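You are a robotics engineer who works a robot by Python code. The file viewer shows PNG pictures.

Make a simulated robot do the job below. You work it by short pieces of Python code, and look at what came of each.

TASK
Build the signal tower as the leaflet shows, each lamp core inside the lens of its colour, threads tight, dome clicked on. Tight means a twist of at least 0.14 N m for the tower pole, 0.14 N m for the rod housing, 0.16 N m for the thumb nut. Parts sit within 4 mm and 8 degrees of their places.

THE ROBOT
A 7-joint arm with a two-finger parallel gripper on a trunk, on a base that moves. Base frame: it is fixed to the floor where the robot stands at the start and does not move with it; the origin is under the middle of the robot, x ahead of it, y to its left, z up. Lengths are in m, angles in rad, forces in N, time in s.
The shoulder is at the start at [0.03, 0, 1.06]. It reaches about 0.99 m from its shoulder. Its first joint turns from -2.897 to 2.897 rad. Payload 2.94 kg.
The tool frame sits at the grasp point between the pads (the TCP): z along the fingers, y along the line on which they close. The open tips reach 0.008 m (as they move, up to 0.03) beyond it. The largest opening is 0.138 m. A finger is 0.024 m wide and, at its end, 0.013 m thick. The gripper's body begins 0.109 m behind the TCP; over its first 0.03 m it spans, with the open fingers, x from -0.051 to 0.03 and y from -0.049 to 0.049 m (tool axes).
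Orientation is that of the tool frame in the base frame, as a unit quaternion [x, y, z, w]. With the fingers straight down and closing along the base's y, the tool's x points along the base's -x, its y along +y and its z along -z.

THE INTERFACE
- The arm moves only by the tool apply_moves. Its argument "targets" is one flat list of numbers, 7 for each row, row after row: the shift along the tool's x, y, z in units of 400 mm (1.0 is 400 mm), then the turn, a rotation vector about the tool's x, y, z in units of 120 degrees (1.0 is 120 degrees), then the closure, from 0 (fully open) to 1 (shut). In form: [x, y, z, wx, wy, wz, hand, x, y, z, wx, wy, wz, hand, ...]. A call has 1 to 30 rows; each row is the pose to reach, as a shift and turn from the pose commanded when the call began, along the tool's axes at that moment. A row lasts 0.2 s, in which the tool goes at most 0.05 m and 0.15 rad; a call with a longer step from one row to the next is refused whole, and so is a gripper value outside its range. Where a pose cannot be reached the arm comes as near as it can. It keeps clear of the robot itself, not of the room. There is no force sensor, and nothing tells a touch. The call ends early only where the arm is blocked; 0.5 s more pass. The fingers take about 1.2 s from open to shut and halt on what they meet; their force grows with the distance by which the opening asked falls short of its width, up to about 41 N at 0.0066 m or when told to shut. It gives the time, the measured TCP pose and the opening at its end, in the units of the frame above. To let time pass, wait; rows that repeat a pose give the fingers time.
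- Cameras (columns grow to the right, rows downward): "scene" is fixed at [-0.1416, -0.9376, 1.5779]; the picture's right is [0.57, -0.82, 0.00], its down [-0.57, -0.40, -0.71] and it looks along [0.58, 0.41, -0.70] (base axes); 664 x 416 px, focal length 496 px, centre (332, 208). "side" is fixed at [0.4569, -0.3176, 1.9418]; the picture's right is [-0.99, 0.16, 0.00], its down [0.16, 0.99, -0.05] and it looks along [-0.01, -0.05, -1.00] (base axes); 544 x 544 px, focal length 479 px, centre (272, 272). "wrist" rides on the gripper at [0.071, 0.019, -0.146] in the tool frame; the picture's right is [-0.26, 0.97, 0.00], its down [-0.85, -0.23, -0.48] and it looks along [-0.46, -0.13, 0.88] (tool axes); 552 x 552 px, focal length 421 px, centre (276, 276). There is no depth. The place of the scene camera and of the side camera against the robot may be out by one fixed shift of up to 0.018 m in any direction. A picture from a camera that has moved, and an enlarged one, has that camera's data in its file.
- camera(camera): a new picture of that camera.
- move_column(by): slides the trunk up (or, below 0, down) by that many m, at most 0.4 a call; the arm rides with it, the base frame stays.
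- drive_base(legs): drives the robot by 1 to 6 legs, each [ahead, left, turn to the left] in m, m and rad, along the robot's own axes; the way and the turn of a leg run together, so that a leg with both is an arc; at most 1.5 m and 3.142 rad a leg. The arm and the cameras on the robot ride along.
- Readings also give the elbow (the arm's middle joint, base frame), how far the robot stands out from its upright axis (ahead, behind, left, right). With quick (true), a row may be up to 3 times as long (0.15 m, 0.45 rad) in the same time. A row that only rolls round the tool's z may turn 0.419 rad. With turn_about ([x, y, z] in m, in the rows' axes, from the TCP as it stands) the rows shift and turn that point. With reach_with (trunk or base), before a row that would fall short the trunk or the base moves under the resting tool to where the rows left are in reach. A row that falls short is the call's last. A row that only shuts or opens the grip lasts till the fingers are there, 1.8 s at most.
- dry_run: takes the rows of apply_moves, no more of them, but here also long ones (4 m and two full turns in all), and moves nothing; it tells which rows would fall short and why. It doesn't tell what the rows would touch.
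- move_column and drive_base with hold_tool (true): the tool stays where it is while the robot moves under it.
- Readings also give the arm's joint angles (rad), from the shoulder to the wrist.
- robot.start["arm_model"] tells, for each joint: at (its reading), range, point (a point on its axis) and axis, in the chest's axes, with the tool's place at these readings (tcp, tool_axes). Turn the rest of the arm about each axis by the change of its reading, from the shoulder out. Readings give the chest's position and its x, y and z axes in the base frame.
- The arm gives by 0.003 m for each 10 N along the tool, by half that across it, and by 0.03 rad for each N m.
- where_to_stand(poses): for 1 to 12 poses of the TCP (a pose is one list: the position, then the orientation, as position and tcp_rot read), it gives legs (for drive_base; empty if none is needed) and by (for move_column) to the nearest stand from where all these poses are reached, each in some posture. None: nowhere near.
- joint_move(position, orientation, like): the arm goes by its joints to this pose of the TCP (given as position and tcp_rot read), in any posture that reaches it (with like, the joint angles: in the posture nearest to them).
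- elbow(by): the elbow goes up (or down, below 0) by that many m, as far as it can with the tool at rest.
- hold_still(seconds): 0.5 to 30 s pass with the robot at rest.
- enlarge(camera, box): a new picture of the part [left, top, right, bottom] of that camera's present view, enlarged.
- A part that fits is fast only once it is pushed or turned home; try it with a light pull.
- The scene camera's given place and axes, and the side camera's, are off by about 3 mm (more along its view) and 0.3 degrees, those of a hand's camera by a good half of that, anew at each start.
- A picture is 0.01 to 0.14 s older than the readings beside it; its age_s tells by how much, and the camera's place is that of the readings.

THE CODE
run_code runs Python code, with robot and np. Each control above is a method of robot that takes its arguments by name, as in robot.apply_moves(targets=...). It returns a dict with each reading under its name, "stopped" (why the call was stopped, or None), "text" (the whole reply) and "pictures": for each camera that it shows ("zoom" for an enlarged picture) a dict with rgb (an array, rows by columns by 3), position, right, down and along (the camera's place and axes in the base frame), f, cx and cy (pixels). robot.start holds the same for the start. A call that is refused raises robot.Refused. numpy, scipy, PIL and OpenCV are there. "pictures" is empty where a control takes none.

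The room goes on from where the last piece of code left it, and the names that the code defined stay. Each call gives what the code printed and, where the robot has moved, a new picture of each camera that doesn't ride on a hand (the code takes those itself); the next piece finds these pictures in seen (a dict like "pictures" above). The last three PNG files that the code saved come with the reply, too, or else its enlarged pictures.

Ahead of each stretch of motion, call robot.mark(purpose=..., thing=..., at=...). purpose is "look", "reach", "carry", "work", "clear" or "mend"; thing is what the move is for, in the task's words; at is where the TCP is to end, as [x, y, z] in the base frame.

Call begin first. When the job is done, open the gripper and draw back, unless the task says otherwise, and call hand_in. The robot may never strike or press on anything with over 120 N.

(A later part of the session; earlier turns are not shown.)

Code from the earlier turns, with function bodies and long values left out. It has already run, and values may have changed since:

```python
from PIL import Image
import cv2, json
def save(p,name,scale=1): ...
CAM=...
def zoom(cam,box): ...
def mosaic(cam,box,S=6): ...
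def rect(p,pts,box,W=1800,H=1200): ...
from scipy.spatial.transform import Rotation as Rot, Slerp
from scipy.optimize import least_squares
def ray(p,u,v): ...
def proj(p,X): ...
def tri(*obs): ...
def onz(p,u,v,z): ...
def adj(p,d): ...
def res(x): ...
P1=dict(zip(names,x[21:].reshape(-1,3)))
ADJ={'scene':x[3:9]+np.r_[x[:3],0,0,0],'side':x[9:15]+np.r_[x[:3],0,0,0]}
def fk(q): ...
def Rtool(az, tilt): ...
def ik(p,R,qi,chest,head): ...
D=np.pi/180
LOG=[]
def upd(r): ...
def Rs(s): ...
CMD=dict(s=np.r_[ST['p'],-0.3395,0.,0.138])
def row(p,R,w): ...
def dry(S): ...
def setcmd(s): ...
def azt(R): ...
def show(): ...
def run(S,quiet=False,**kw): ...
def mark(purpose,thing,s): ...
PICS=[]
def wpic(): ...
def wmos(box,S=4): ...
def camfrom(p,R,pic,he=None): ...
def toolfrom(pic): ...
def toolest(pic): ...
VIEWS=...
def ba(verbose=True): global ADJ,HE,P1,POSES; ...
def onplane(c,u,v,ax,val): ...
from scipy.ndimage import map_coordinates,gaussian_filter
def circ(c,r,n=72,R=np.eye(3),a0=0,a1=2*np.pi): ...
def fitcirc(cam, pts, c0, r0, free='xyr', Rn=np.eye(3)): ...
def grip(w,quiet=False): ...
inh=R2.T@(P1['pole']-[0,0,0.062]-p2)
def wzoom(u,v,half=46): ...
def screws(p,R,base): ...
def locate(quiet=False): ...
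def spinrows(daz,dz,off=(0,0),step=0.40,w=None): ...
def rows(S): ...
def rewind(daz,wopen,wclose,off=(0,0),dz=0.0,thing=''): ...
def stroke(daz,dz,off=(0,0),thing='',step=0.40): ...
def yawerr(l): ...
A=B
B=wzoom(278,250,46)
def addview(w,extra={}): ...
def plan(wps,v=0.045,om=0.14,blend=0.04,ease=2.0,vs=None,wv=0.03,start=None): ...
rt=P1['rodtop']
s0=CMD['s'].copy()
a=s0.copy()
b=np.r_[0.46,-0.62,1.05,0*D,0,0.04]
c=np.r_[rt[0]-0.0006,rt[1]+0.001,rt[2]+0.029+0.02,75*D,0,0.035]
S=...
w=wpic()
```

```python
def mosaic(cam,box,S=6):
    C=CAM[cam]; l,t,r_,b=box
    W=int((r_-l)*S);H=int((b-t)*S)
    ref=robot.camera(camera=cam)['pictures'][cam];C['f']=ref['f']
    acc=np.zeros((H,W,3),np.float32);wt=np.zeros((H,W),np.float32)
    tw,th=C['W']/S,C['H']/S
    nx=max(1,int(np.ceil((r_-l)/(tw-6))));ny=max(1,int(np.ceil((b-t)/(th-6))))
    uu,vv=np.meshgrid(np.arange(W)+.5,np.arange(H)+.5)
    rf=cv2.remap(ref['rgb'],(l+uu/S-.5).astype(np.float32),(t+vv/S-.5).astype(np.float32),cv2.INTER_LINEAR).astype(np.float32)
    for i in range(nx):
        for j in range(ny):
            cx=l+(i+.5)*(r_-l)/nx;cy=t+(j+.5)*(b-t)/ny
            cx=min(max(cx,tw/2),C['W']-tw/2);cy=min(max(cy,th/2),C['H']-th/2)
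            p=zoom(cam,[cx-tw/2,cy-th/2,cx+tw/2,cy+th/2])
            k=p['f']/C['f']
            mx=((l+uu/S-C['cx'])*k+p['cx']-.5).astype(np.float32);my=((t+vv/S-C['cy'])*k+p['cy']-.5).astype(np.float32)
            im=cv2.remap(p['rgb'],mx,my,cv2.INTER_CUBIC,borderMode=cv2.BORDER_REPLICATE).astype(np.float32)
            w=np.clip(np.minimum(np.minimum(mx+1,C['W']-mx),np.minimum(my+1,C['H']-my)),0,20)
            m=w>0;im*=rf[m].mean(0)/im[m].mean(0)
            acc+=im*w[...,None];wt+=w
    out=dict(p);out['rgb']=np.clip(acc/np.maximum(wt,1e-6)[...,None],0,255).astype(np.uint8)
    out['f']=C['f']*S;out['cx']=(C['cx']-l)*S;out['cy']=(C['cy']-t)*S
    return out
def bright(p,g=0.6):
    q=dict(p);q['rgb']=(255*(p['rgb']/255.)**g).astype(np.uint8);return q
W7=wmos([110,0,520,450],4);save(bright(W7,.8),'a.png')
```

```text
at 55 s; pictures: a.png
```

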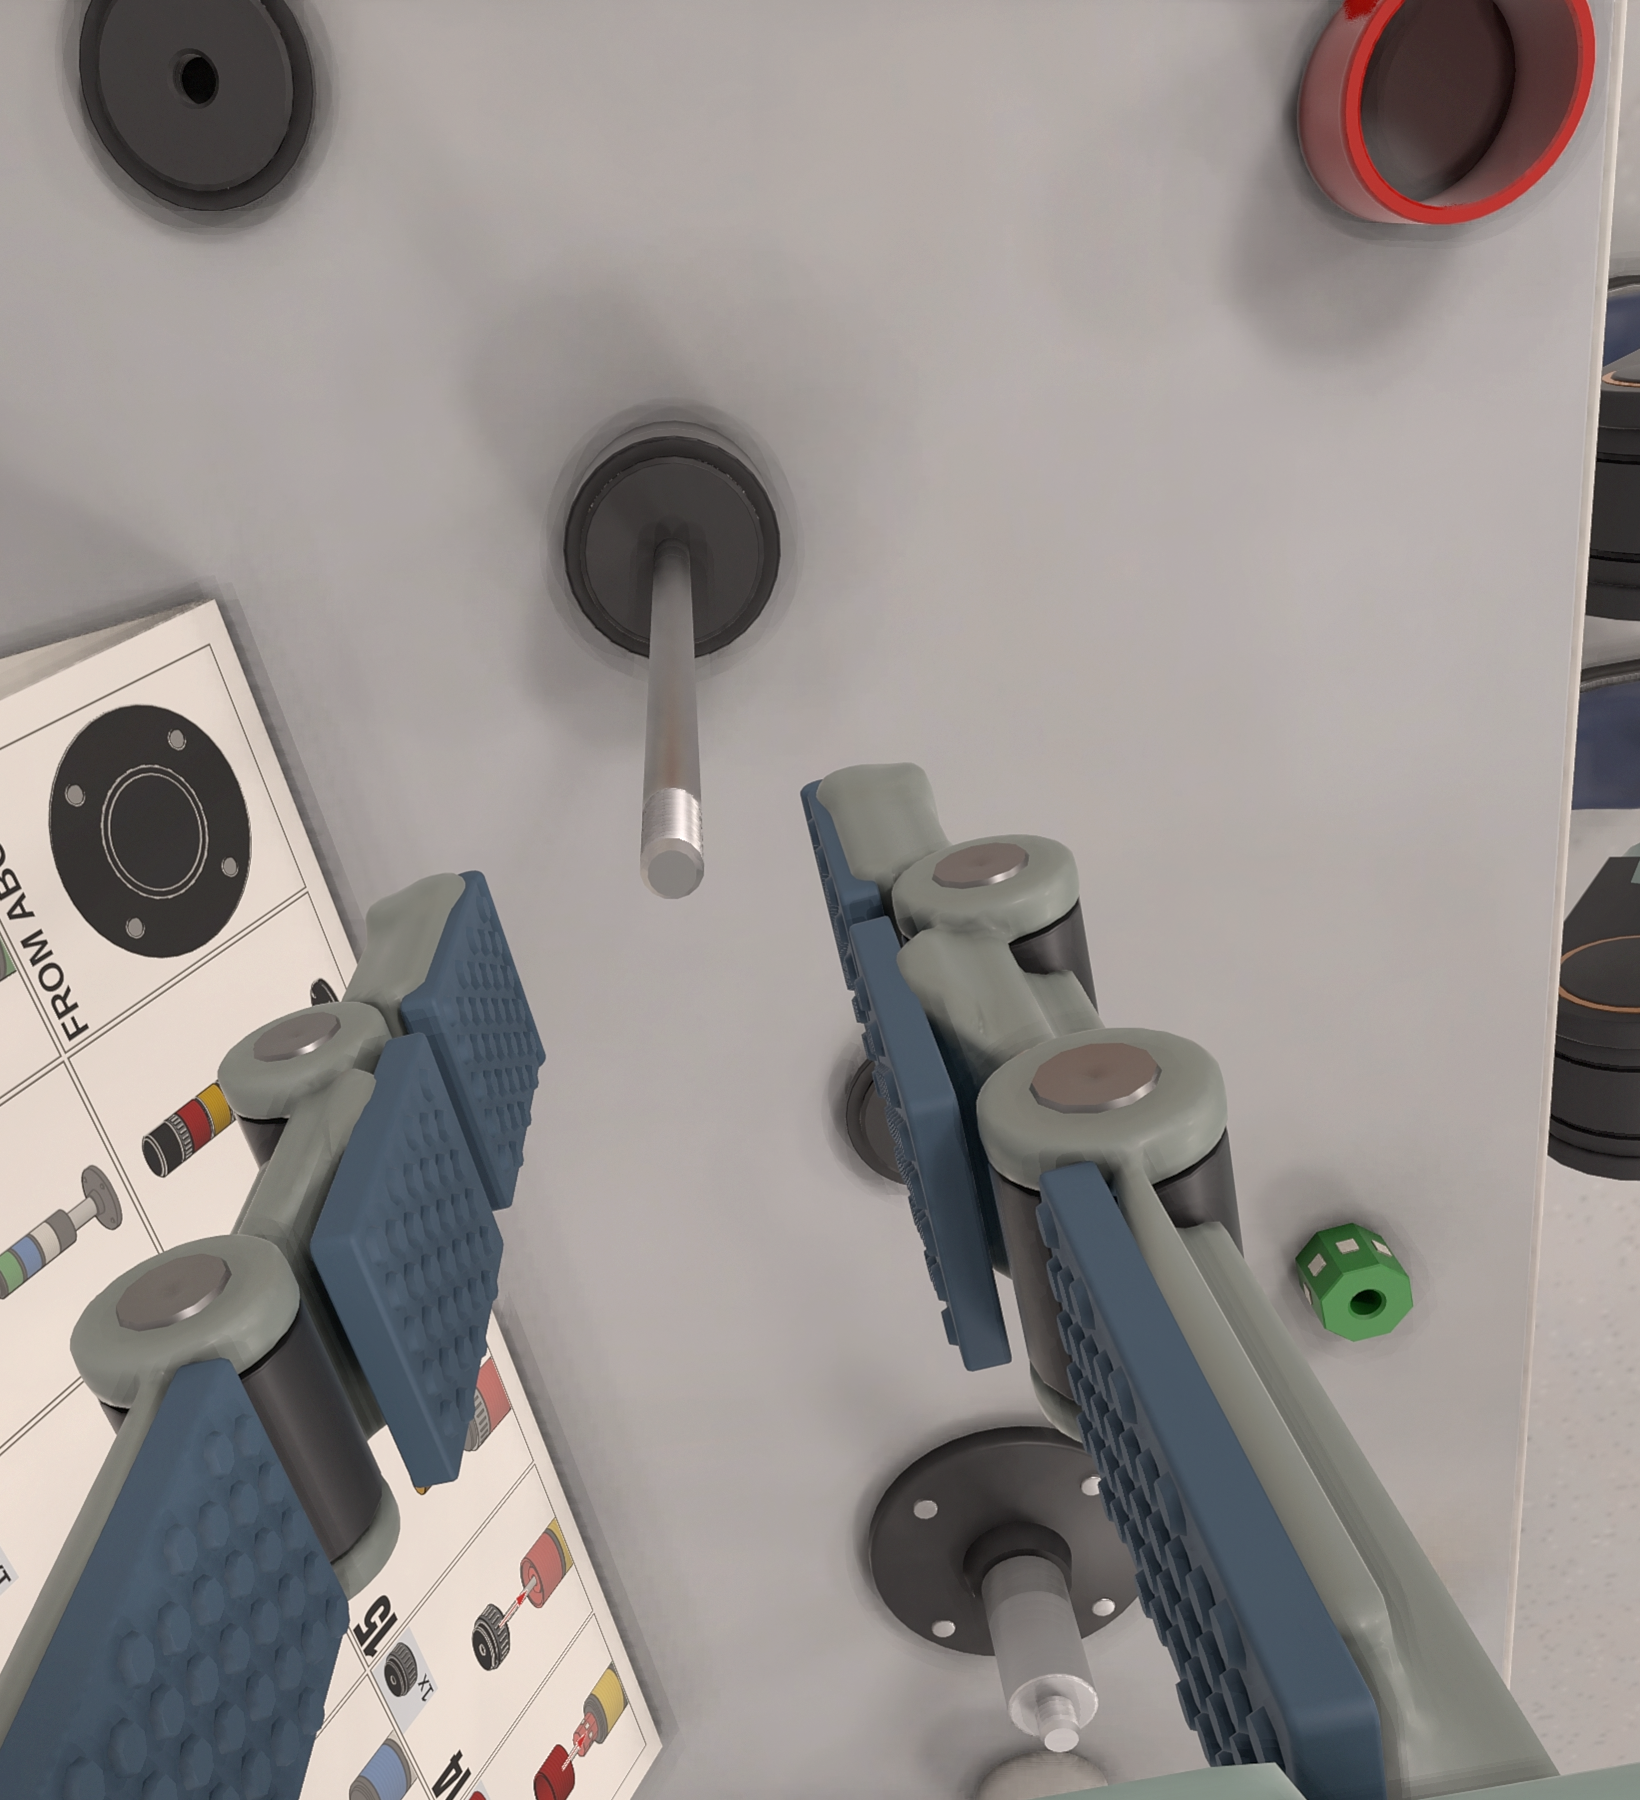

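```python
VIEWS.append((W7,{'dD':(195,76),'rodtop':(672,873),'rodbase':(672.5,551),'gcore':(1367,1302),'s3':(925,1509),'s1':(943,1628),'s2':(1103,1607)}))
ba(True)
p,R=POSES[-1];print('tool-cmd',p-CMD['p'],Rot.from_matrix(R@CMD['R'].T).as_rotvec());c7=camfrom(p,R,W7,HE)
print('pole top',[onplane(c7,1061,1737,1,P1['stud'][1])])
print('rod tip',fitcirc(c7,[(650,873),(672,850),(695,873),(672,896)],P1['rodtop'],0.003))
print('spigot',fitcirc(c7,[(585,551),(672,463),(759,551),(630,628)],P1['rodbase'],0.021))
print('disc spigot',fitcirc(c7,[(99,50),(205,186),(291,90),(140,155)],P1['dD'],0.021))
```

```text
cost 46.17443992534499 386 HE [-0.0014 -0.0004  0.0008  0.0023 -0.0018 -0.0005] [0.0003 0.0003 0.0012 0.0011 0.0011 0.0012] tip 0.02740552289781526 0.0013409924016158405
[[ 0.0002  0.0004 -0.      0.0004  0.0002  0.    ]
 [-0.0001 -0.0001  0.      0.0012 -0.0002  0.0001]
 [-0.0009 -0.0001 -0.     -0.0002  0.0003  0.0006]
 [ 0.0007  0.0003 -0.      0.0002 -0.0003 -0.0001]
 [ 0.0009  0.0003 -0.0003  0.0001 -0.0004 -0.0003]
 [ 0.0004 -0.0003  0.0001 -0.0001 -0.0002 -0.0003]
 [-0.0004  0.     -0.0001 -0.      0.0002 -0.0004]
 [ 0.      0.0003  0.0001  0.0001 -0.      0.0001]
 [ 0.0003 -0.0001 -0.     -0.     -0.0001  0.0001]
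 [ 0.0003  0.0006 -0.      0.0003 -0.0001  0.0002]
 [ 0.0001  0.0008  0.0002  0.0003 -0.      0.0001]
 [-0.0007 -0.0011  0.0002 -0.0004  0.0002  0.0002]
 [-0.0005 -0.      0.0002  0.      0.0002 -0.0001]
 [-0.0003 -0.0006  0.0001 -0.0002  0.0001 -0.0002]
 [ 0.0003 -0.0002  0.     -0.0001 -0.0002 -0.0004]
 [-0.      0.0003  0.0001  0.0002 -0.      0.0003]
 [-0.      0.     -0.0001 -0.0001  0.0001 -0.0003]
 [-0.0002 -0.0005 -0.0004  0.     -0.0005  0.0005]]
wcore [ 0.5206 -0.001   0.7625] [0.0006 0.0007 0.0013]
cap [ 0.6017 -0.0413  0.7645] [0.0007 0.0008 0.0015]
nut [ 0.6889 -0.1338  0.7538] [0.0007 0.0007 0.0016]
bcore [ 0.7356 -0.1799  0.7625] [0.0007 0.0006 0.0013]
rcore [ 0.6431 -0.186   0.7625] [0.0006 0.0005 0.0013]
dA [ 0.8752 -0.229   0.7495] [0.0008 0.0007 0.0014]
dB [ 0.7519 -0.2905  0.7495] [0.0006 0.0006 0.0014]
ylens [ 0.5247 -0.127   0.7696] [0.0005 0.0005 0.0013]
blens [ 0.6441 -0.2749  0.7697] [0.0005 0.0005 0.0013]
wlens [ 0.5462 -0.2823  0.7696] [0.0004 0.0004 0.0013]
dome [ 0.4579 -0.2105  0.7703] [0.0005 0.0004 0.0014]
ycore [ 0.401  -0.3108  0.7625] [0.0003 0.0003 0.0013]
pole [ 0.4063 -0.3847  0.8015] [0.0003 0.0003 0.0013]
stud [ 0.5023 -0.4042  0.7737] [0.0002 0.0002 0.0013]
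gcore [ 0.3685 -0.4563  0.7625] [0.0003 0.0003 0.0013]
dC [ 0.4517 -0.5688  0.7495] [0.0004 0.0004 0.0014]
s1 [ 0.5369 -0.3878  0.7501] [0.0002 0.0002 0.0013]
s2 [ 0.4859 -0.3697  0.7502] [0.0002 0.0002 0.0013]
s3 [ 0.5187 -0.4388  0.7501] [0.0002 0.0002 0.0013]
s4 [ 0.4677 -0.4207  0.7501] [0.0002 0.0002 0.0013]
rodtop [ 0.4372 -0.7437  0.9744] [0.0005 0.0005 0.0013]
rodbase [ 0.4372 -0.7439  0.7727] [0.0005 0.0005 0.0014]
dD [ 0.4774 -0.8762  0.7496] [0.0006 0.0007 0.0014]
glens [ 0.63   -0.9325  0.7696] [0.0008 0.0008 0.0013]
rlens [ 0.2507 -0.7409  0.7696] [0.0006 0.0006 0.0013]
tool-cmd [ 0.0001 -0.0017 -0.0001] [-0.     -0.0019 -0.0021]
pole top [array([ 0.5023, -0.4042,  0.8233])]
rod tip (array([ 0.4373, -0.7436,  0.9744]), np.float64(0.002859428854658092), np.float64(0.00011689904730809988))
spigot (array([ 0.437 , -0.7438,  0.7727]), np.float64(0.019559386365492988), np.float64(0.00024715705148512304))
disc spigot (array([ 0.4775, -0.8759,  0.7496]), np.float64(0.020276149394062765), np.float64(0.0001504959114304559))
at 55 s; pictures: none, as the robot has not moved
```

```python
ZT=0.7396;AXY=P1['stud'][:2].copy()
g=np.r_[0.4371,-0.7421,0.9684,75*D,0,0.022]
mark("reach","rod housing",g)
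run(plan([g],v=0.025));grip(0.0)
W8=wmos([208,120,346,300],4);p8,R8=toolest(W8)
hold=g[2]-ZT
a=g.copy();a[5]=0;a[2]+=0.075
b=np.r_[AXY[0]-0.0005,AXY[1]+0.001-0.05,0.8233+hold+0.022,110*D,0,0]
c=np.r_[AXY[0]-0.0005,AXY[1]+0.001,0.8233+hold+0.005,115*D,0,0]
b2=c.copy();b2[2]+=0.014
S=plan([a,b,b2,c],vs=[0.025,0.035,0.025,0.012],blend=[0.05,0.03,0.01],ease=3);print(len(S),dry(S))
mark("carry","rod housing",c);run(S)
p,R=locate()
W9=wmos([208,120,346,300],4);Image.fromarray(np.hstack([bright(W8)['rgb'],bright(W9)['rgb']])).save('a.png')
Z=mosaic('scene',[260,40,370,235]);save(bright(Z),'b.png')
```

```text
t 56.8 p [ 0.4382 -0.7429  0.9697] dp(mm) [ 1.1 -0.8  1.3] dr(mrad) [ 2.8 -0.4 -2. ] az 75.0 w 0.0219 q [ 0.103  0.754 -0.611  1.203  0.419  1.307 -2.334] chest z 1.06
t 57.5 p [ 0.4383 -0.7429  0.9695] dp(mm) [ 1.2 -0.8  1.1] dr(mrad) [ 2.8 -0.4 -2. ] az 75.0 w 0.008 q [ 0.101  0.754 -0.611  1.203  0.419  1.306 -2.334] chest z 1.06
18 every row is in reach
t 61.3 p [ 0.5037 -0.4043  1.0585] dp(mm) [ 1.9 -1.1  1.4] dr(mrad) [ 4.4 -0.5  1.2] az 115.0 w 0.008 q [-0.499  0.358 -0.436  1.503  0.161  1.316 -2.299] chest z 1.06
  loc [('s1', np.float64(1.04)), ('s3', np.float64(1.06)), ('s4', np.float64(1.02))] cost 1.5 p [ 0.5029 -0.4047  1.0583] -cmd(mm) [ 1.07 -1.47  1.23] rot(mrad) [6.5 1.  0.2]
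at 61 s; pictures: scene, side, a.png, b.png
```

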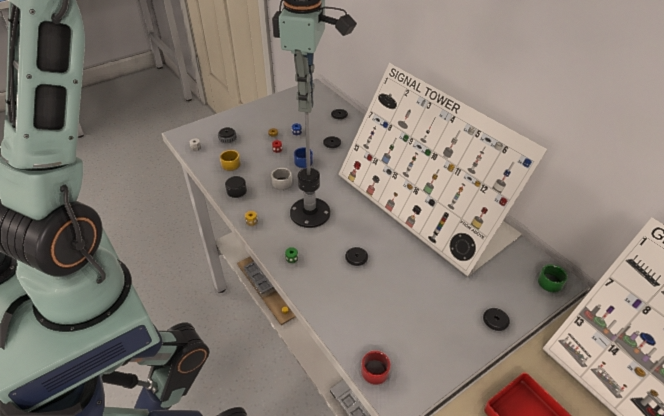

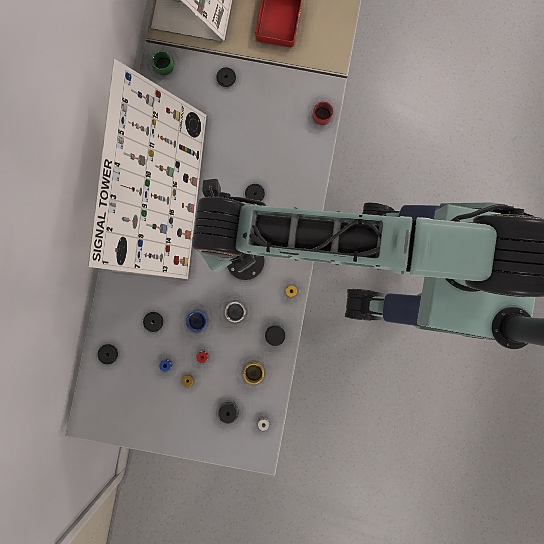

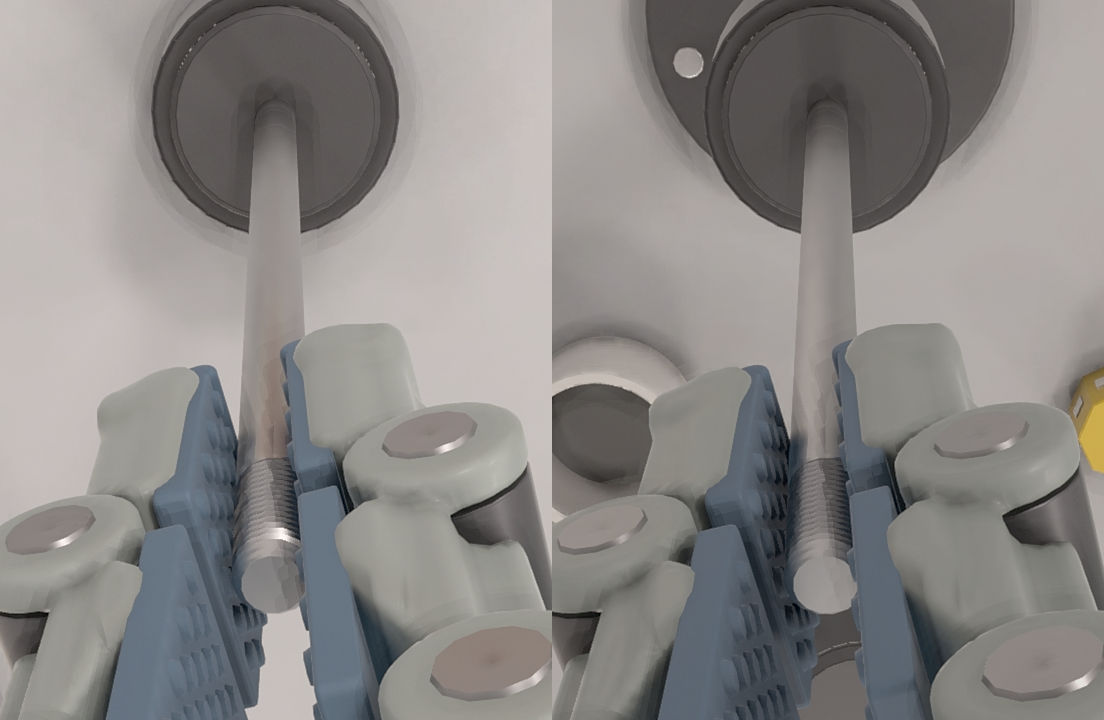

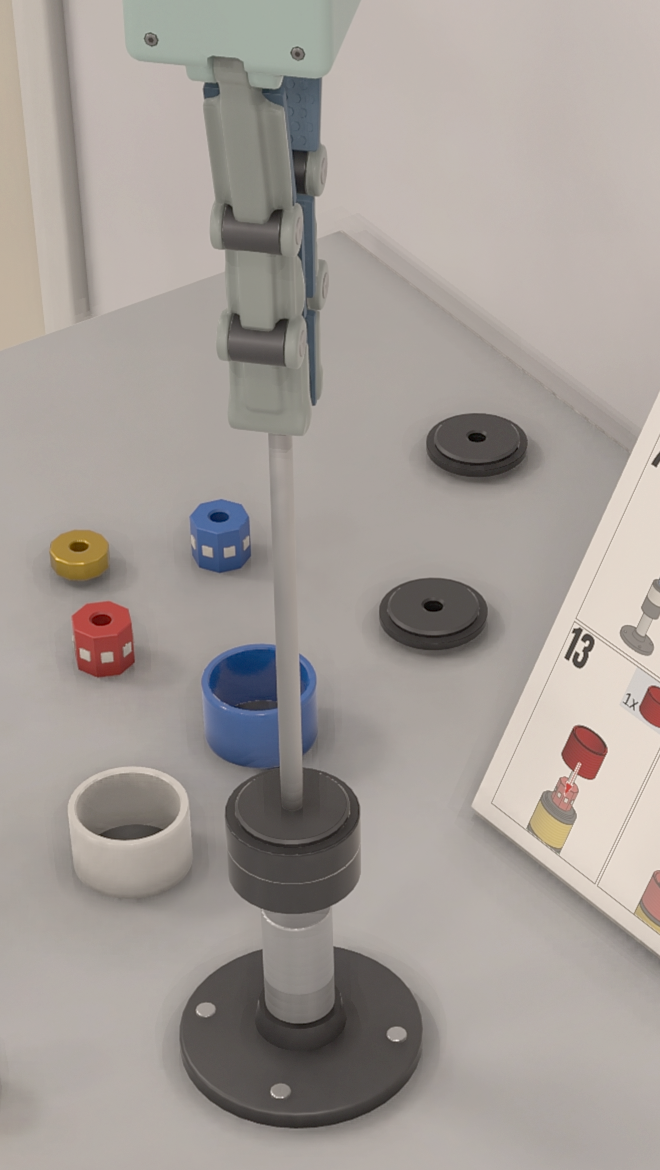

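```python
def edgefit(items,c0,free='xy',rng=(8,4,2.5),Rn=np.eye(3),draw=None,rfree=False,minG=1.0):
    """items: list of (cam, arcs); arcs: (dz, r, a0, a1, sign); angles in degrees from the direction toward the camera.
       sign: +1 brighter outside, -1 brighter inside, 0 any."""
    c=np.array(c0,float);idx=['xyz'.index(k) for k in free];dr=0.
    ims=[gaussian_filter(cam['rgb'].astype(np.float32),(1.0,1.0,0)) for cam,_ in items]
    for rg in rng:
        obs=[]
        for (cam,arcs),im in zip(items,ims):
            tc=Rn.T@(cam['position']-c);ac=np.arctan2(tc[1],tc[0])
            for dz,r,a0,a1,sg in arcs:
                n=max(6,int((a1-a0)/4));a=ac+np.linspace(a0,a1,n)*D
                U=np.c_[np.cos(a),np.sin(a),0*a]@Rn.T;Tn=np.c_[-np.sin(a),np.cos(a),0*a]@Rn.T;cc=c+Rn[:,2]*dz
                P=proj(cam,cc+U*(r+dr));Tt=proj(cam,cc+U*(r+dr)+Tn*1e-4)-P;N=np.c_[Tt[:,1],-Tt[:,0]];N/=np.linalg.norm(N,axis=1)[:,None]
                N*=np.sign(((proj(cam,cc+U*(r+dr+1e-4))-P)*N).sum(1))[:,None]
                ts=np.arange(-rg,rg+.01,.25);Q=P[:,None]+N[:,None]*ts[None,:,None]
                def samp(Q):return np.stack([map_coordinates(im[...,k],[Q[...,1]-.5,Q[...,0]-.5],order=1,mode='nearest') for k in range(3)],-1)
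                G=samp(Q+.75*N[:,None])-samp(Q-.75*N[:,None])
                G=np.linalg.norm(G,axis=2)/1.7 if sg==0 else sg*G.mean(2)
                for i in range(n):
                    j=G[i].argmax();H_,W_=im.shape[:2]
                    if 0<j<len(ts)-1 and G[i,j]>minG and 3<P[i,0]<W_-3 and 3<P[i,1]<H_-3:obs.append((cam,dz,r,U[i],Q[i,j],N[i]))
        cams=[o[0] for o in obs];Uo=np.array([o[3] for o in obs]);Qo=np.array([o[4] for o in obs]);No=np.array([o[5] for o in obs]);dzo=np.array([o[1] for o in obs]);ro=np.array([o[2] for o in obs])
        masks=[(cam,np.array([k is cam for k in cams])) for cam,_ in items]
        def f(x):
            cc=c.copy();cc[idx]=x[:len(idx)];d=x[-1] if rfree else 0;X=cc+dzo[:,None]*Rn[:,2]+Uo*(ro+d)[:,None];e=np.zeros(len(obs))
            for cam,m in masks:
                if m.any():e[m]=((proj(cam,X[m])-Qo[m])*No[m]).sum(1)
            return e
        s=least_squares(f,np.r_[c[idx],[dr] if rfree else []],x_scale=1e-4,loss='cauchy',f_scale=max(.7,rg/4));c[idx]=s.x[:len(idx)]
        if rfree:dr=s.x[-1]
    info=dict(n=len(obs),inl=int((np.abs(s.fun)<1.2).sum()),med=round(float(np.median(np.abs(s.fun))),2),dr=round(dr*1e3,2))
    if draw is not None:
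        for cam,arcs in items:
            im=bright(cam,.7)['rgb'].copy();tc=Rn.T@(cam['position']-c);ac=np.arctan2(tc[1],tc[0])
            for dz,r,a0,a1,sg in arcs:
                for q in proj(cam,circ(c+Rn[:,2]*dz,r+dr,max(6,int((a1-a0)/6)),Rn,ac+a0*D,ac+a1*D)):cv2.circle(im,(int((q[0]-.5)*16),int((q[1]-.5)*16)),20,(0,255,255),-1,cv2.LINE_AA,4)
            draw.append(im)
    return c,info
def sheet(ims,name='a.png',scale=1):
    H=max(i.shape[0] for i in ims);im=np.hstack([np.pad(i,((0,H-i.shape[0]),(0,4),(0,0))) for i in ims])
    im=Image.fromarray(im);im=im.resize((int(im.width*scale),int(im.height*scale)),Image.LANCZOS) if scale!=1 else im;im.save(name)
def fixzoom(cam,X,half=None):
    c=adj(robot.start['pictures'][cam],ADJ[cam]);u,v=proj(c,X);C=CAM[cam];hw,hh=C['W']/12,C['H']/12
    if half:hw,hh=half,half*hh/hw
    u=min(max(u,hw),C['W']-hw);v=min(max(v,hh),C['H']-hh)
    return adj(zoom(cam,[u-hw,v-hh,u+hw,v+hh]),ADJ[cam])
def wristzoom(X,pose,half=46):
    c=camfrom(*pose,PICS[-1],HE);return camfrom(*pose,wzoom(*proj(c,X),half),HE)
foot=np.r_[AXY,0.8233+0.0062];dr_=[]
zw=wristzoom(foot+[0,0,.03],(p,R));zs_=fixzoom('scene',foot+[0,0,.01])
print(edgefit([(zw,[(0.030,0.025,80,165,1),(0.030,0.025,195,280,1)])],foot,'xy',draw=dr_,rfree=True))
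print(edgefit([(zs_,[(0.0,0.025,-85,-35,1),(0.0,0.025,35,85,1),(0.03,0.025,95,130,1),(0.03,0.025,230,265,1)])],foot,'xy',draw=dr_,rfree=True))
print(edgefit([(zw,[(0.030,0.025,80,165,1),(0.030,0.025,195,280,1)]),(zs_,[(0.0,0.025,-85,-35,1),(0.0,0.025,35,85,1),(0.03,0.025,95,130,1),(0.03,0.025,230,265,1)])],foot,'xyz',rfree=True))
print(AXY);sheet(dr_,scale=1.4)
ct=camfrom(np.zeros(3),np.eye(3),W9,HE);print('tip in hand',onz(ct,272,585,-0.0050),'spigot in hand',onz(ct,275,108,0.1968))
```

```text
(array([ 0.503 , -0.4039,  0.8295]), {'n': 42, 'inl': 40, 'med': 0.4, 'dr': np.float64(-0.46)})
(array([ 0.5026, -0.4042,  0.8295]), {'n': 40, 'inl': 40, 'med': 0.37, 'dr': np.float64(-0.57)})
(array([ 0.503 , -0.4038,  0.8292]), {'n': 82, 'inl': 79, 'med': 0.45, 'dr': np.float64(-0.45)})
[ 0.5023 -0.4042]
tip in hand [ 0.     -0.0006 -0.005 ] spigot in hand [0.0025 0.0004 0.1968]
at 61 s; pictures: a.png
```

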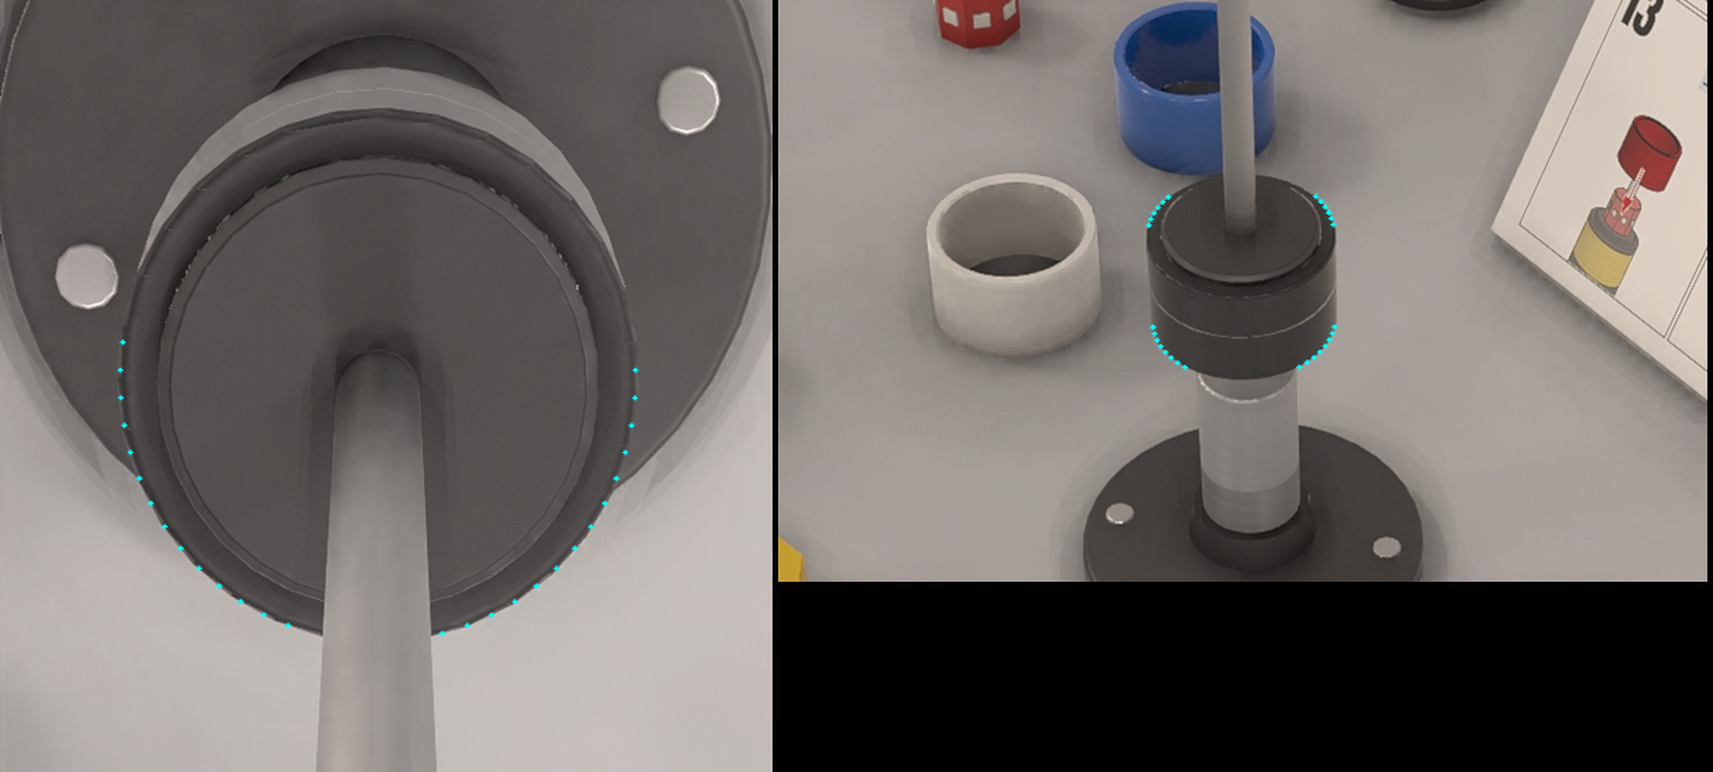

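```python
s=CMD['s'].copy();s[0]-=0.0007;s[1]-=0.0004;m=s.copy();m[2]-=0.004;s[2]-=0.0137
mark("carry","rod housing",s);run(plan([m,s],v=0.004,ease=1,blend=0.002))
p,R=locate()
def housing(z0,draw=None):
    foot=np.r_[AXY,z0];zs_=fixzoom('scene',foot+[0,0,.01]);zw=wristzoom(foot+[0,0,.03],PICS[-1]['pose'])
    r=0.02455;A=(zs_,[(0.0,r,-85,-35,1),(0.0,r,35,85,1),(0.03,r,95,130,1),(0.03,r,230,265,1)])
    c,i=edgefit([(zw,[(0.030,r,80,165,1),(0.030,r,195,280,1)]),A],foot,'xyz',draw=draw)
    c2,i2=edgefit([A],foot,'z');print('  housing',((c-np.r_[AXY,0.8113])*1e3).round(2),i,'gap by scene',round((c2[2]-0.8113)*1e3,2));return c2[2]
dr_=[];zf=housing(0.817,dr_);sheet(dr_,scale=1.4)
```

```text
t 62.5 p [ 0.5036 -0.4036  1.0479] dp(mm) [2.5 0.  4.5] dr(mrad) [ 8.9 -0.9 -1.6] az 115.0 w 0.008 q [-0.496  0.363 -0.431  1.529  0.164  1.285 -2.302] chest z 1.0601
  loc [('s1', np.float64(1.04)), ('s3', np.float64(1.06)), ('s4', np.float64(1.02))] cost 0.6 p [ 0.5021 -0.4047  1.0476] -cmd(mm) [ 1.03 -1.06  4.2 ] rot(mrad) [ 8.7 -0.6 -1.8]
  housing [ 0.15 -0.04  6.5 ] {'n': 81, 'inl': 77, 'med': 0.28, 'dr': 0.0} gap by scene 6.32
at 63 s; pictures: scene, side, a.png
```

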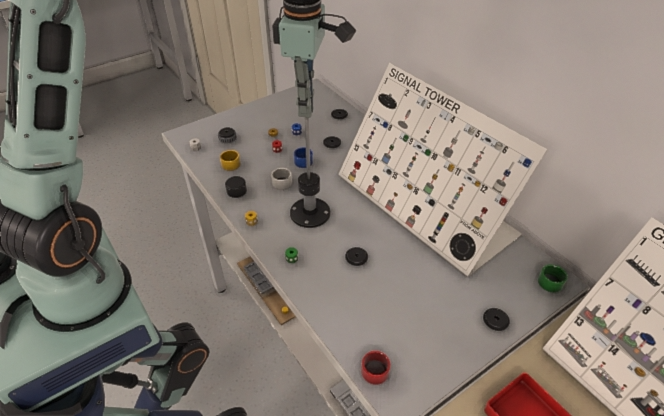

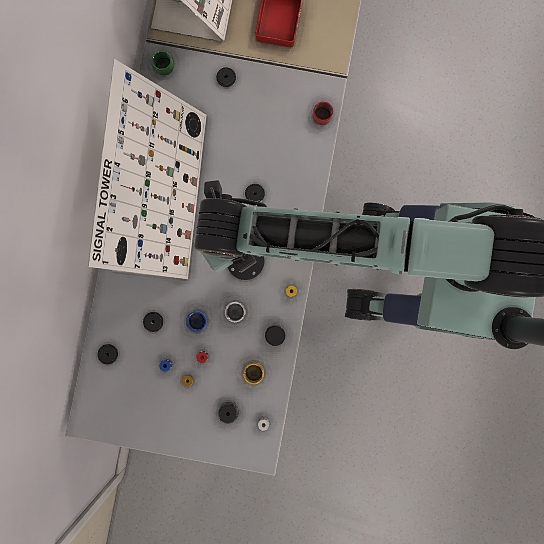

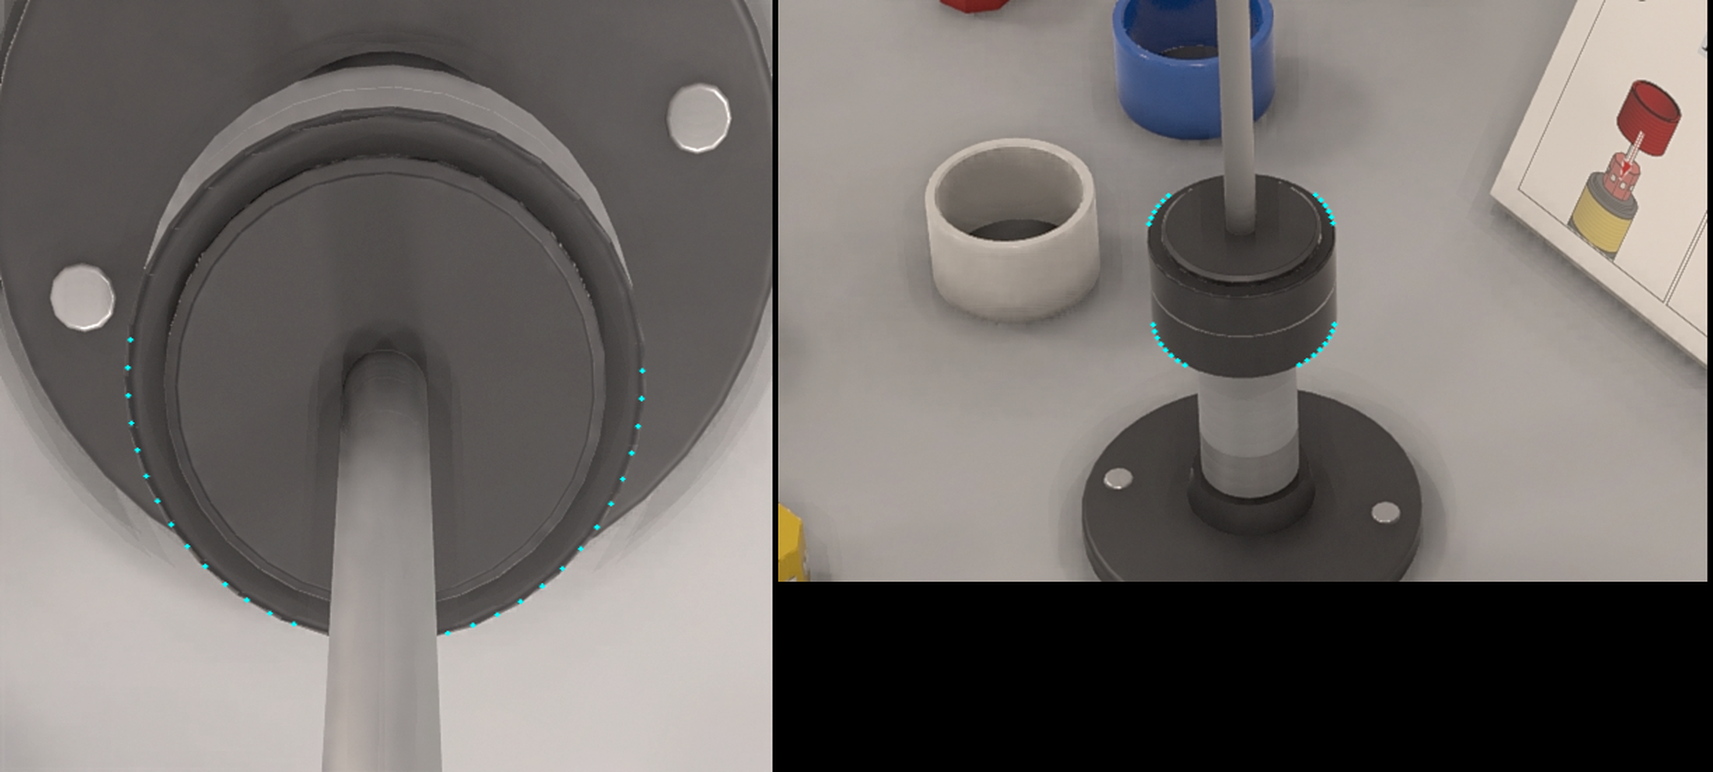

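```python
stroke(-310*D,-0.0003,(0,0),'rod housing')
p,R=locate();print(yawerr(LOG[-1]))
dr_=[];zf=housing(zf-0.0016,dr_);dr_.append(wzoom(278,250)['rgb']);sheet(dr_)
```

```text
t 66.2 p [ 0.5022 -0.4043  1.0453] dp(mm) [ 1.1 -0.7  2.2] dr(mrad) [ 1.7 -2.2 -1.1] az -195.0 w 0.008 q [-1.052  0.866 -1.548  1.536  0.867  1.576  2.59 ] chest z 1.0603
  loc [('s1', np.float64(1.04)), ('s3', np.float64(1.04))] cost 0.3 p [ 0.5018 -0.4047  1.0453] -cmd(mm) [ 0.66 -1.06  2.21] rot(mrad) [ 2.2 -2.1 -2.4]
(array([ 0.9282, -1.0174, -1.0152]), array([ 1.7225, -2.2448, -1.056 ]))
  housing [ 0.12 -0.09  5.15] {'n': 82, 'inl': 72, 'med': 0.49, 'dr': 0.0} gap by scene 4.91
at 66 s; pictures: scene, side, a.png
```

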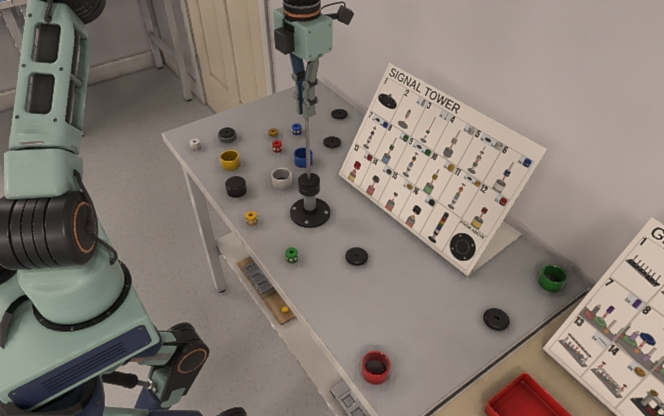

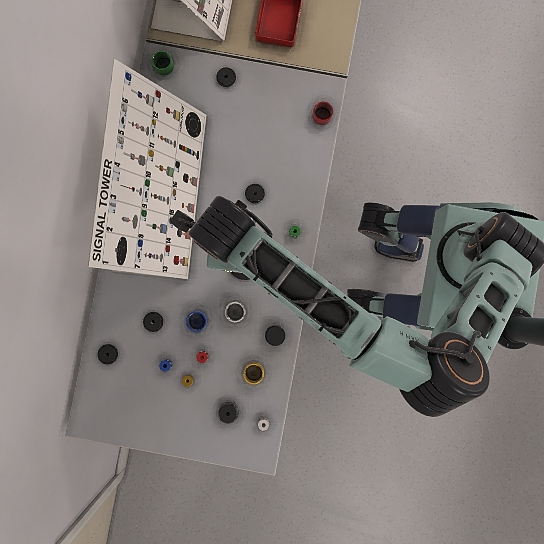

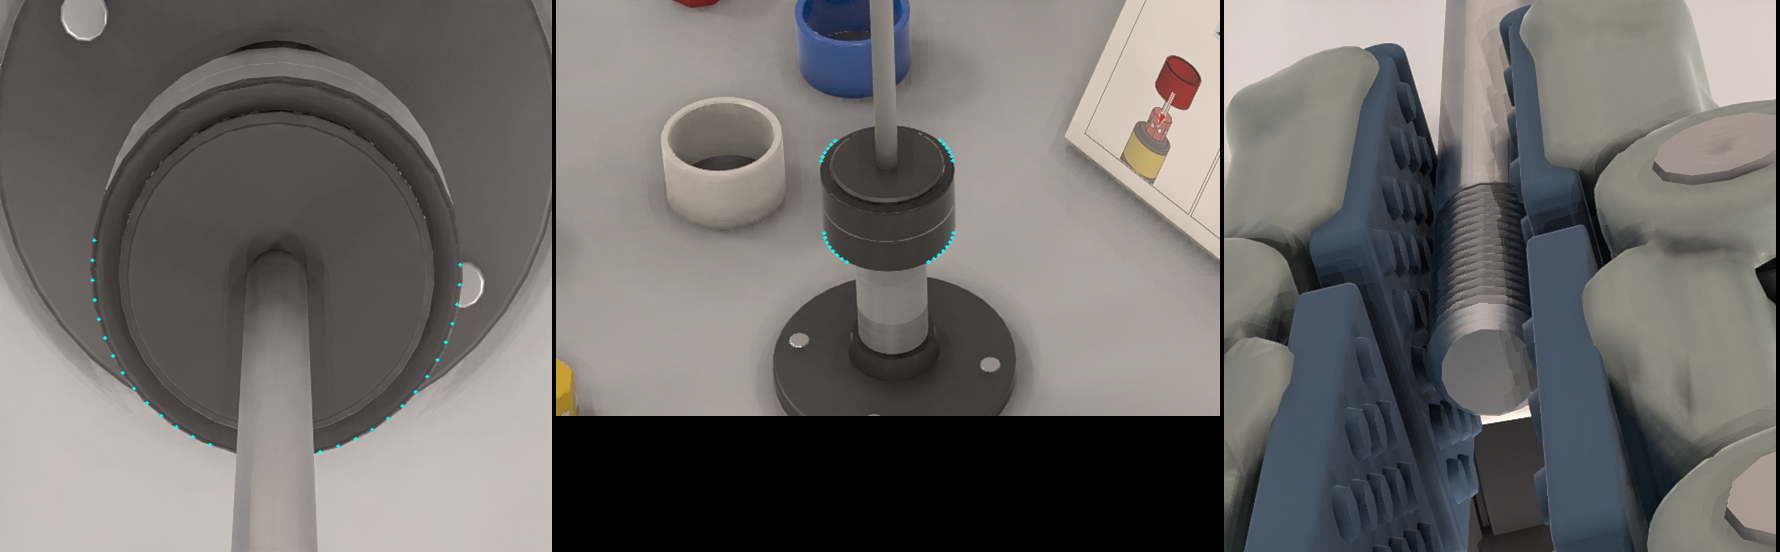

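```python
for k in range(2):
    rewind(310*D,0.020,0.0,(0,0),dz=0.0008,thing='rod housing')
    stroke(-310*D,-0.0024,(0,0),'rod housing')
    p,R=locate();print(yawerr(LOG[-1]))
    z0=zf;dr_=[];zf=housing(zf-0.0016,dr_)
    if z0-zf<0.001:break
dr_.append(wzoom(278,250)['rgb']);sheet(dr_)
```

```text
t 70.9 p [ 0.5021 -0.4041  1.0449] dp(mm) [ 1.  -0.5  1. ] dr(mrad) [-0.5 -4.4  2.8] az 115.0 w 0.008 q [-0.51   0.361 -0.445  1.539  0.162  1.274 -2.306] chest z 1.0599
t 74.5 p [ 0.5026 -0.4035  1.0436] dp(mm) [1.5 0.1 2.1] dr(mrad) [ 1.5 -4.2 -5. ] az -195.0 w 0.008 q [-1.056  0.862 -1.545  1.543  0.866  1.567  2.595] chest z 1.0599
  loc [('s1', np.float64(1.04)), ('s3', np.float64(1.04))] cost 0.1 p [ 0.5018 -0.4043  1.0433] -cmd(mm) [ 0.73 -0.64  1.76] rot(mrad) [ 0.3 -4.9 -4.7]
(array([ 1.3735, -4.8655, -5.4148]), array([ 1.461 , -4.2273, -5.022 ]))
  housing [0.03 0.05 3.5 ] {'n': 82, 'inl': 73, 'med': 0.49, 'dr': 0.0} gap by scene 3.34
t 79.2 p [ 0.5027 -0.4047  1.0438] dp(mm) [ 1.6 -1.1  1.5] dr(mrad) [0.  0.  0.1] az 115.0 w 0.008 q [-0.52   0.368 -0.461  1.536  0.168  1.276 -2.306] chest z 1.0601
t 82.9 p [ 0.502  -0.4036  1.0439] dp(mm) [0.9 0.  4. ] dr(mrad) [-0.5 -4.  -1.1] az -195.0 w 0.008 q [-1.056  0.867 -1.548  1.545  0.873  1.567  2.588] chest z 1.0602
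  loc [('s1', np.float64(1.04)), ('s3', np.float64(1.05))] cost 0.7 p [ 0.5023 -0.4042  1.0425] -cmd(mm) [ 1.18 -0.58  2.6 ] rot(mrad) [ 0.3 -5.5 -2.1]
(array([ 2.0786, -6.8193, -1.891 ]), array([-0.5223, -3.9673, -1.056 ]))
  housing [-0.11  0.15  2.24] {'n': 81, 'inl': 59, 'med': 0.54, 'dr': 0.0} gap by scene 1.81
at 83 s; pictures: scene, side, a.png
```

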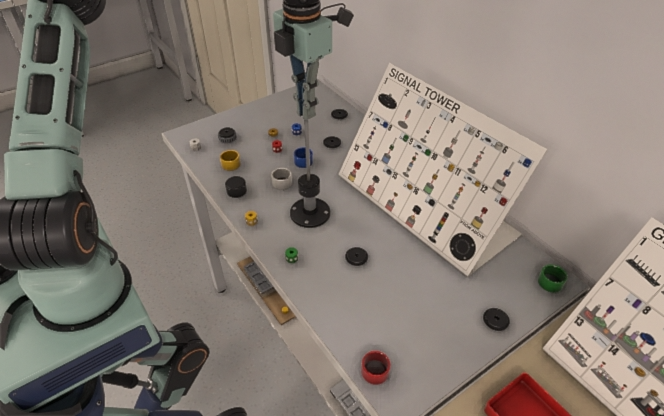

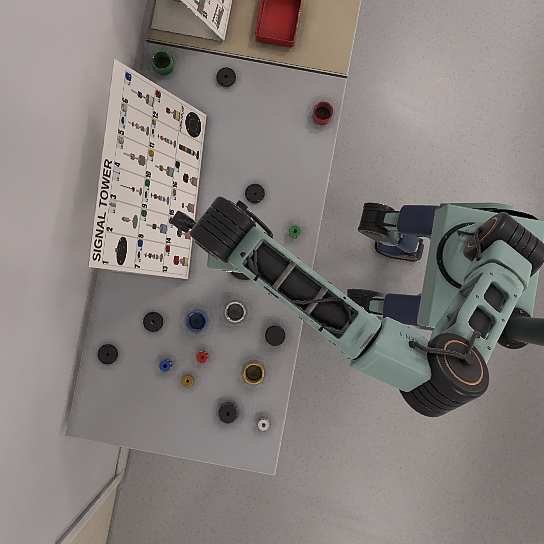

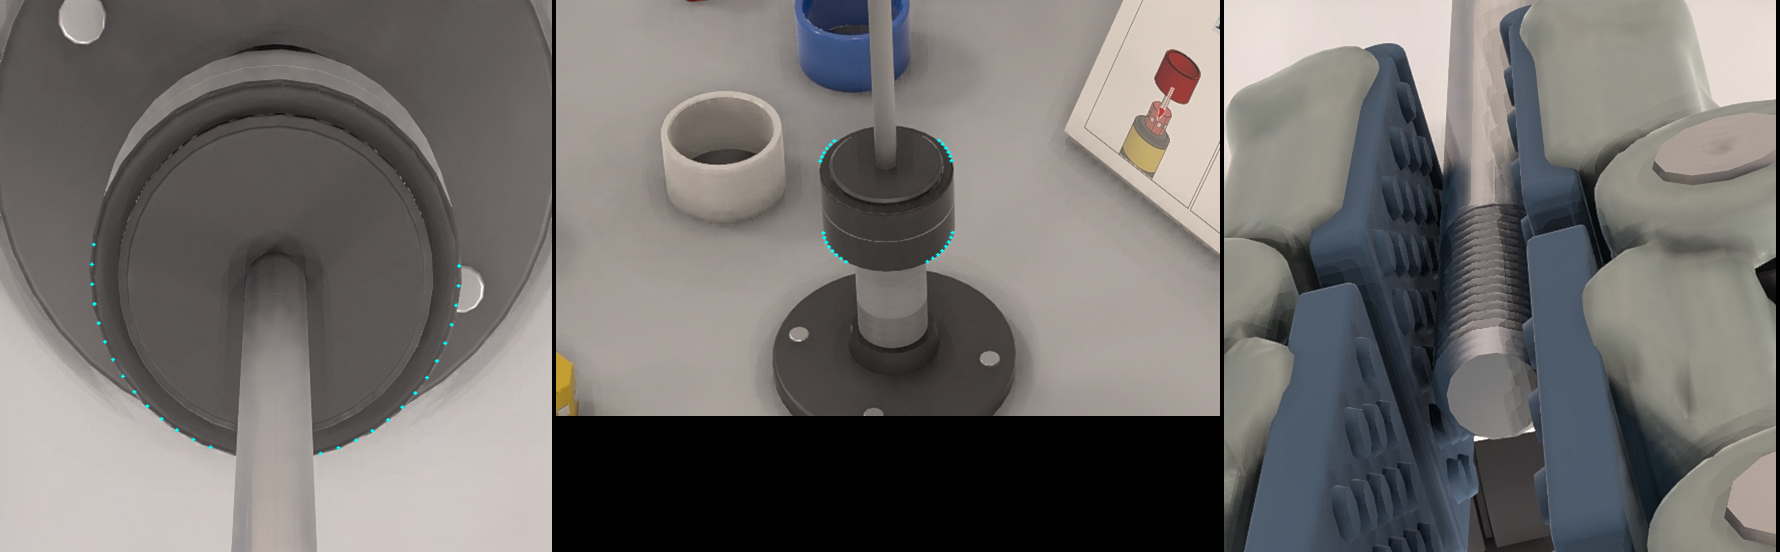

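```python
rewind(310*D,0.020,0.0,(0,0),dz=0.0008,thing='rod housing')
A=wzoom(278,250)['rgb']
stroke(-310*D,-0.0018,(0,0),'rod housing')
p,R=locate();print(yawerr(LOG[-1]))
dr_=[];zf=housing(zf-0.0016,dr_)
sheet([dr_[1],A,wzoom(278,250)['rgb']])
```

```text
t 87.6 p [ 0.5017 -0.404   1.0418] dp(mm) [ 0.6 -0.4  1.1] dr(mrad) [0.  0.  1.2] az 115.0 w 0.008 q [-0.503  0.367 -0.436  1.543  0.159  1.267 -2.302] chest z 1.0612
t 91.2 p [ 0.502  -0.4035  1.0409] dp(mm) [0.9 0.1 2. ] dr(mrad) [ 1.5 -4.2  5.2] az -195.0 w 0.008 q [-1.056  0.866 -1.543  1.548  0.869  1.564  2.581] chest z 1.0608
  loc [('s1', np.float64(1.04)), ('s3', np.float64(1.05))] cost 0.0 p [ 0.5014 -0.4043  1.0411] -cmd(mm) [ 0.24 -0.69  2.19] rot(mrad) [ 2.1 -3.8  5. ]
(array([ 2.0795, -2.8699,  6.0564]), array([ 1.4605, -4.2259,  5.1529]))
  housing [0.13 0.   1.43] {'n': 82, 'inl': 68, 'med': 0.5, 'dr': 0.0} gap by scene 1.3
at 91 s; pictures: scene, side, a.png
```

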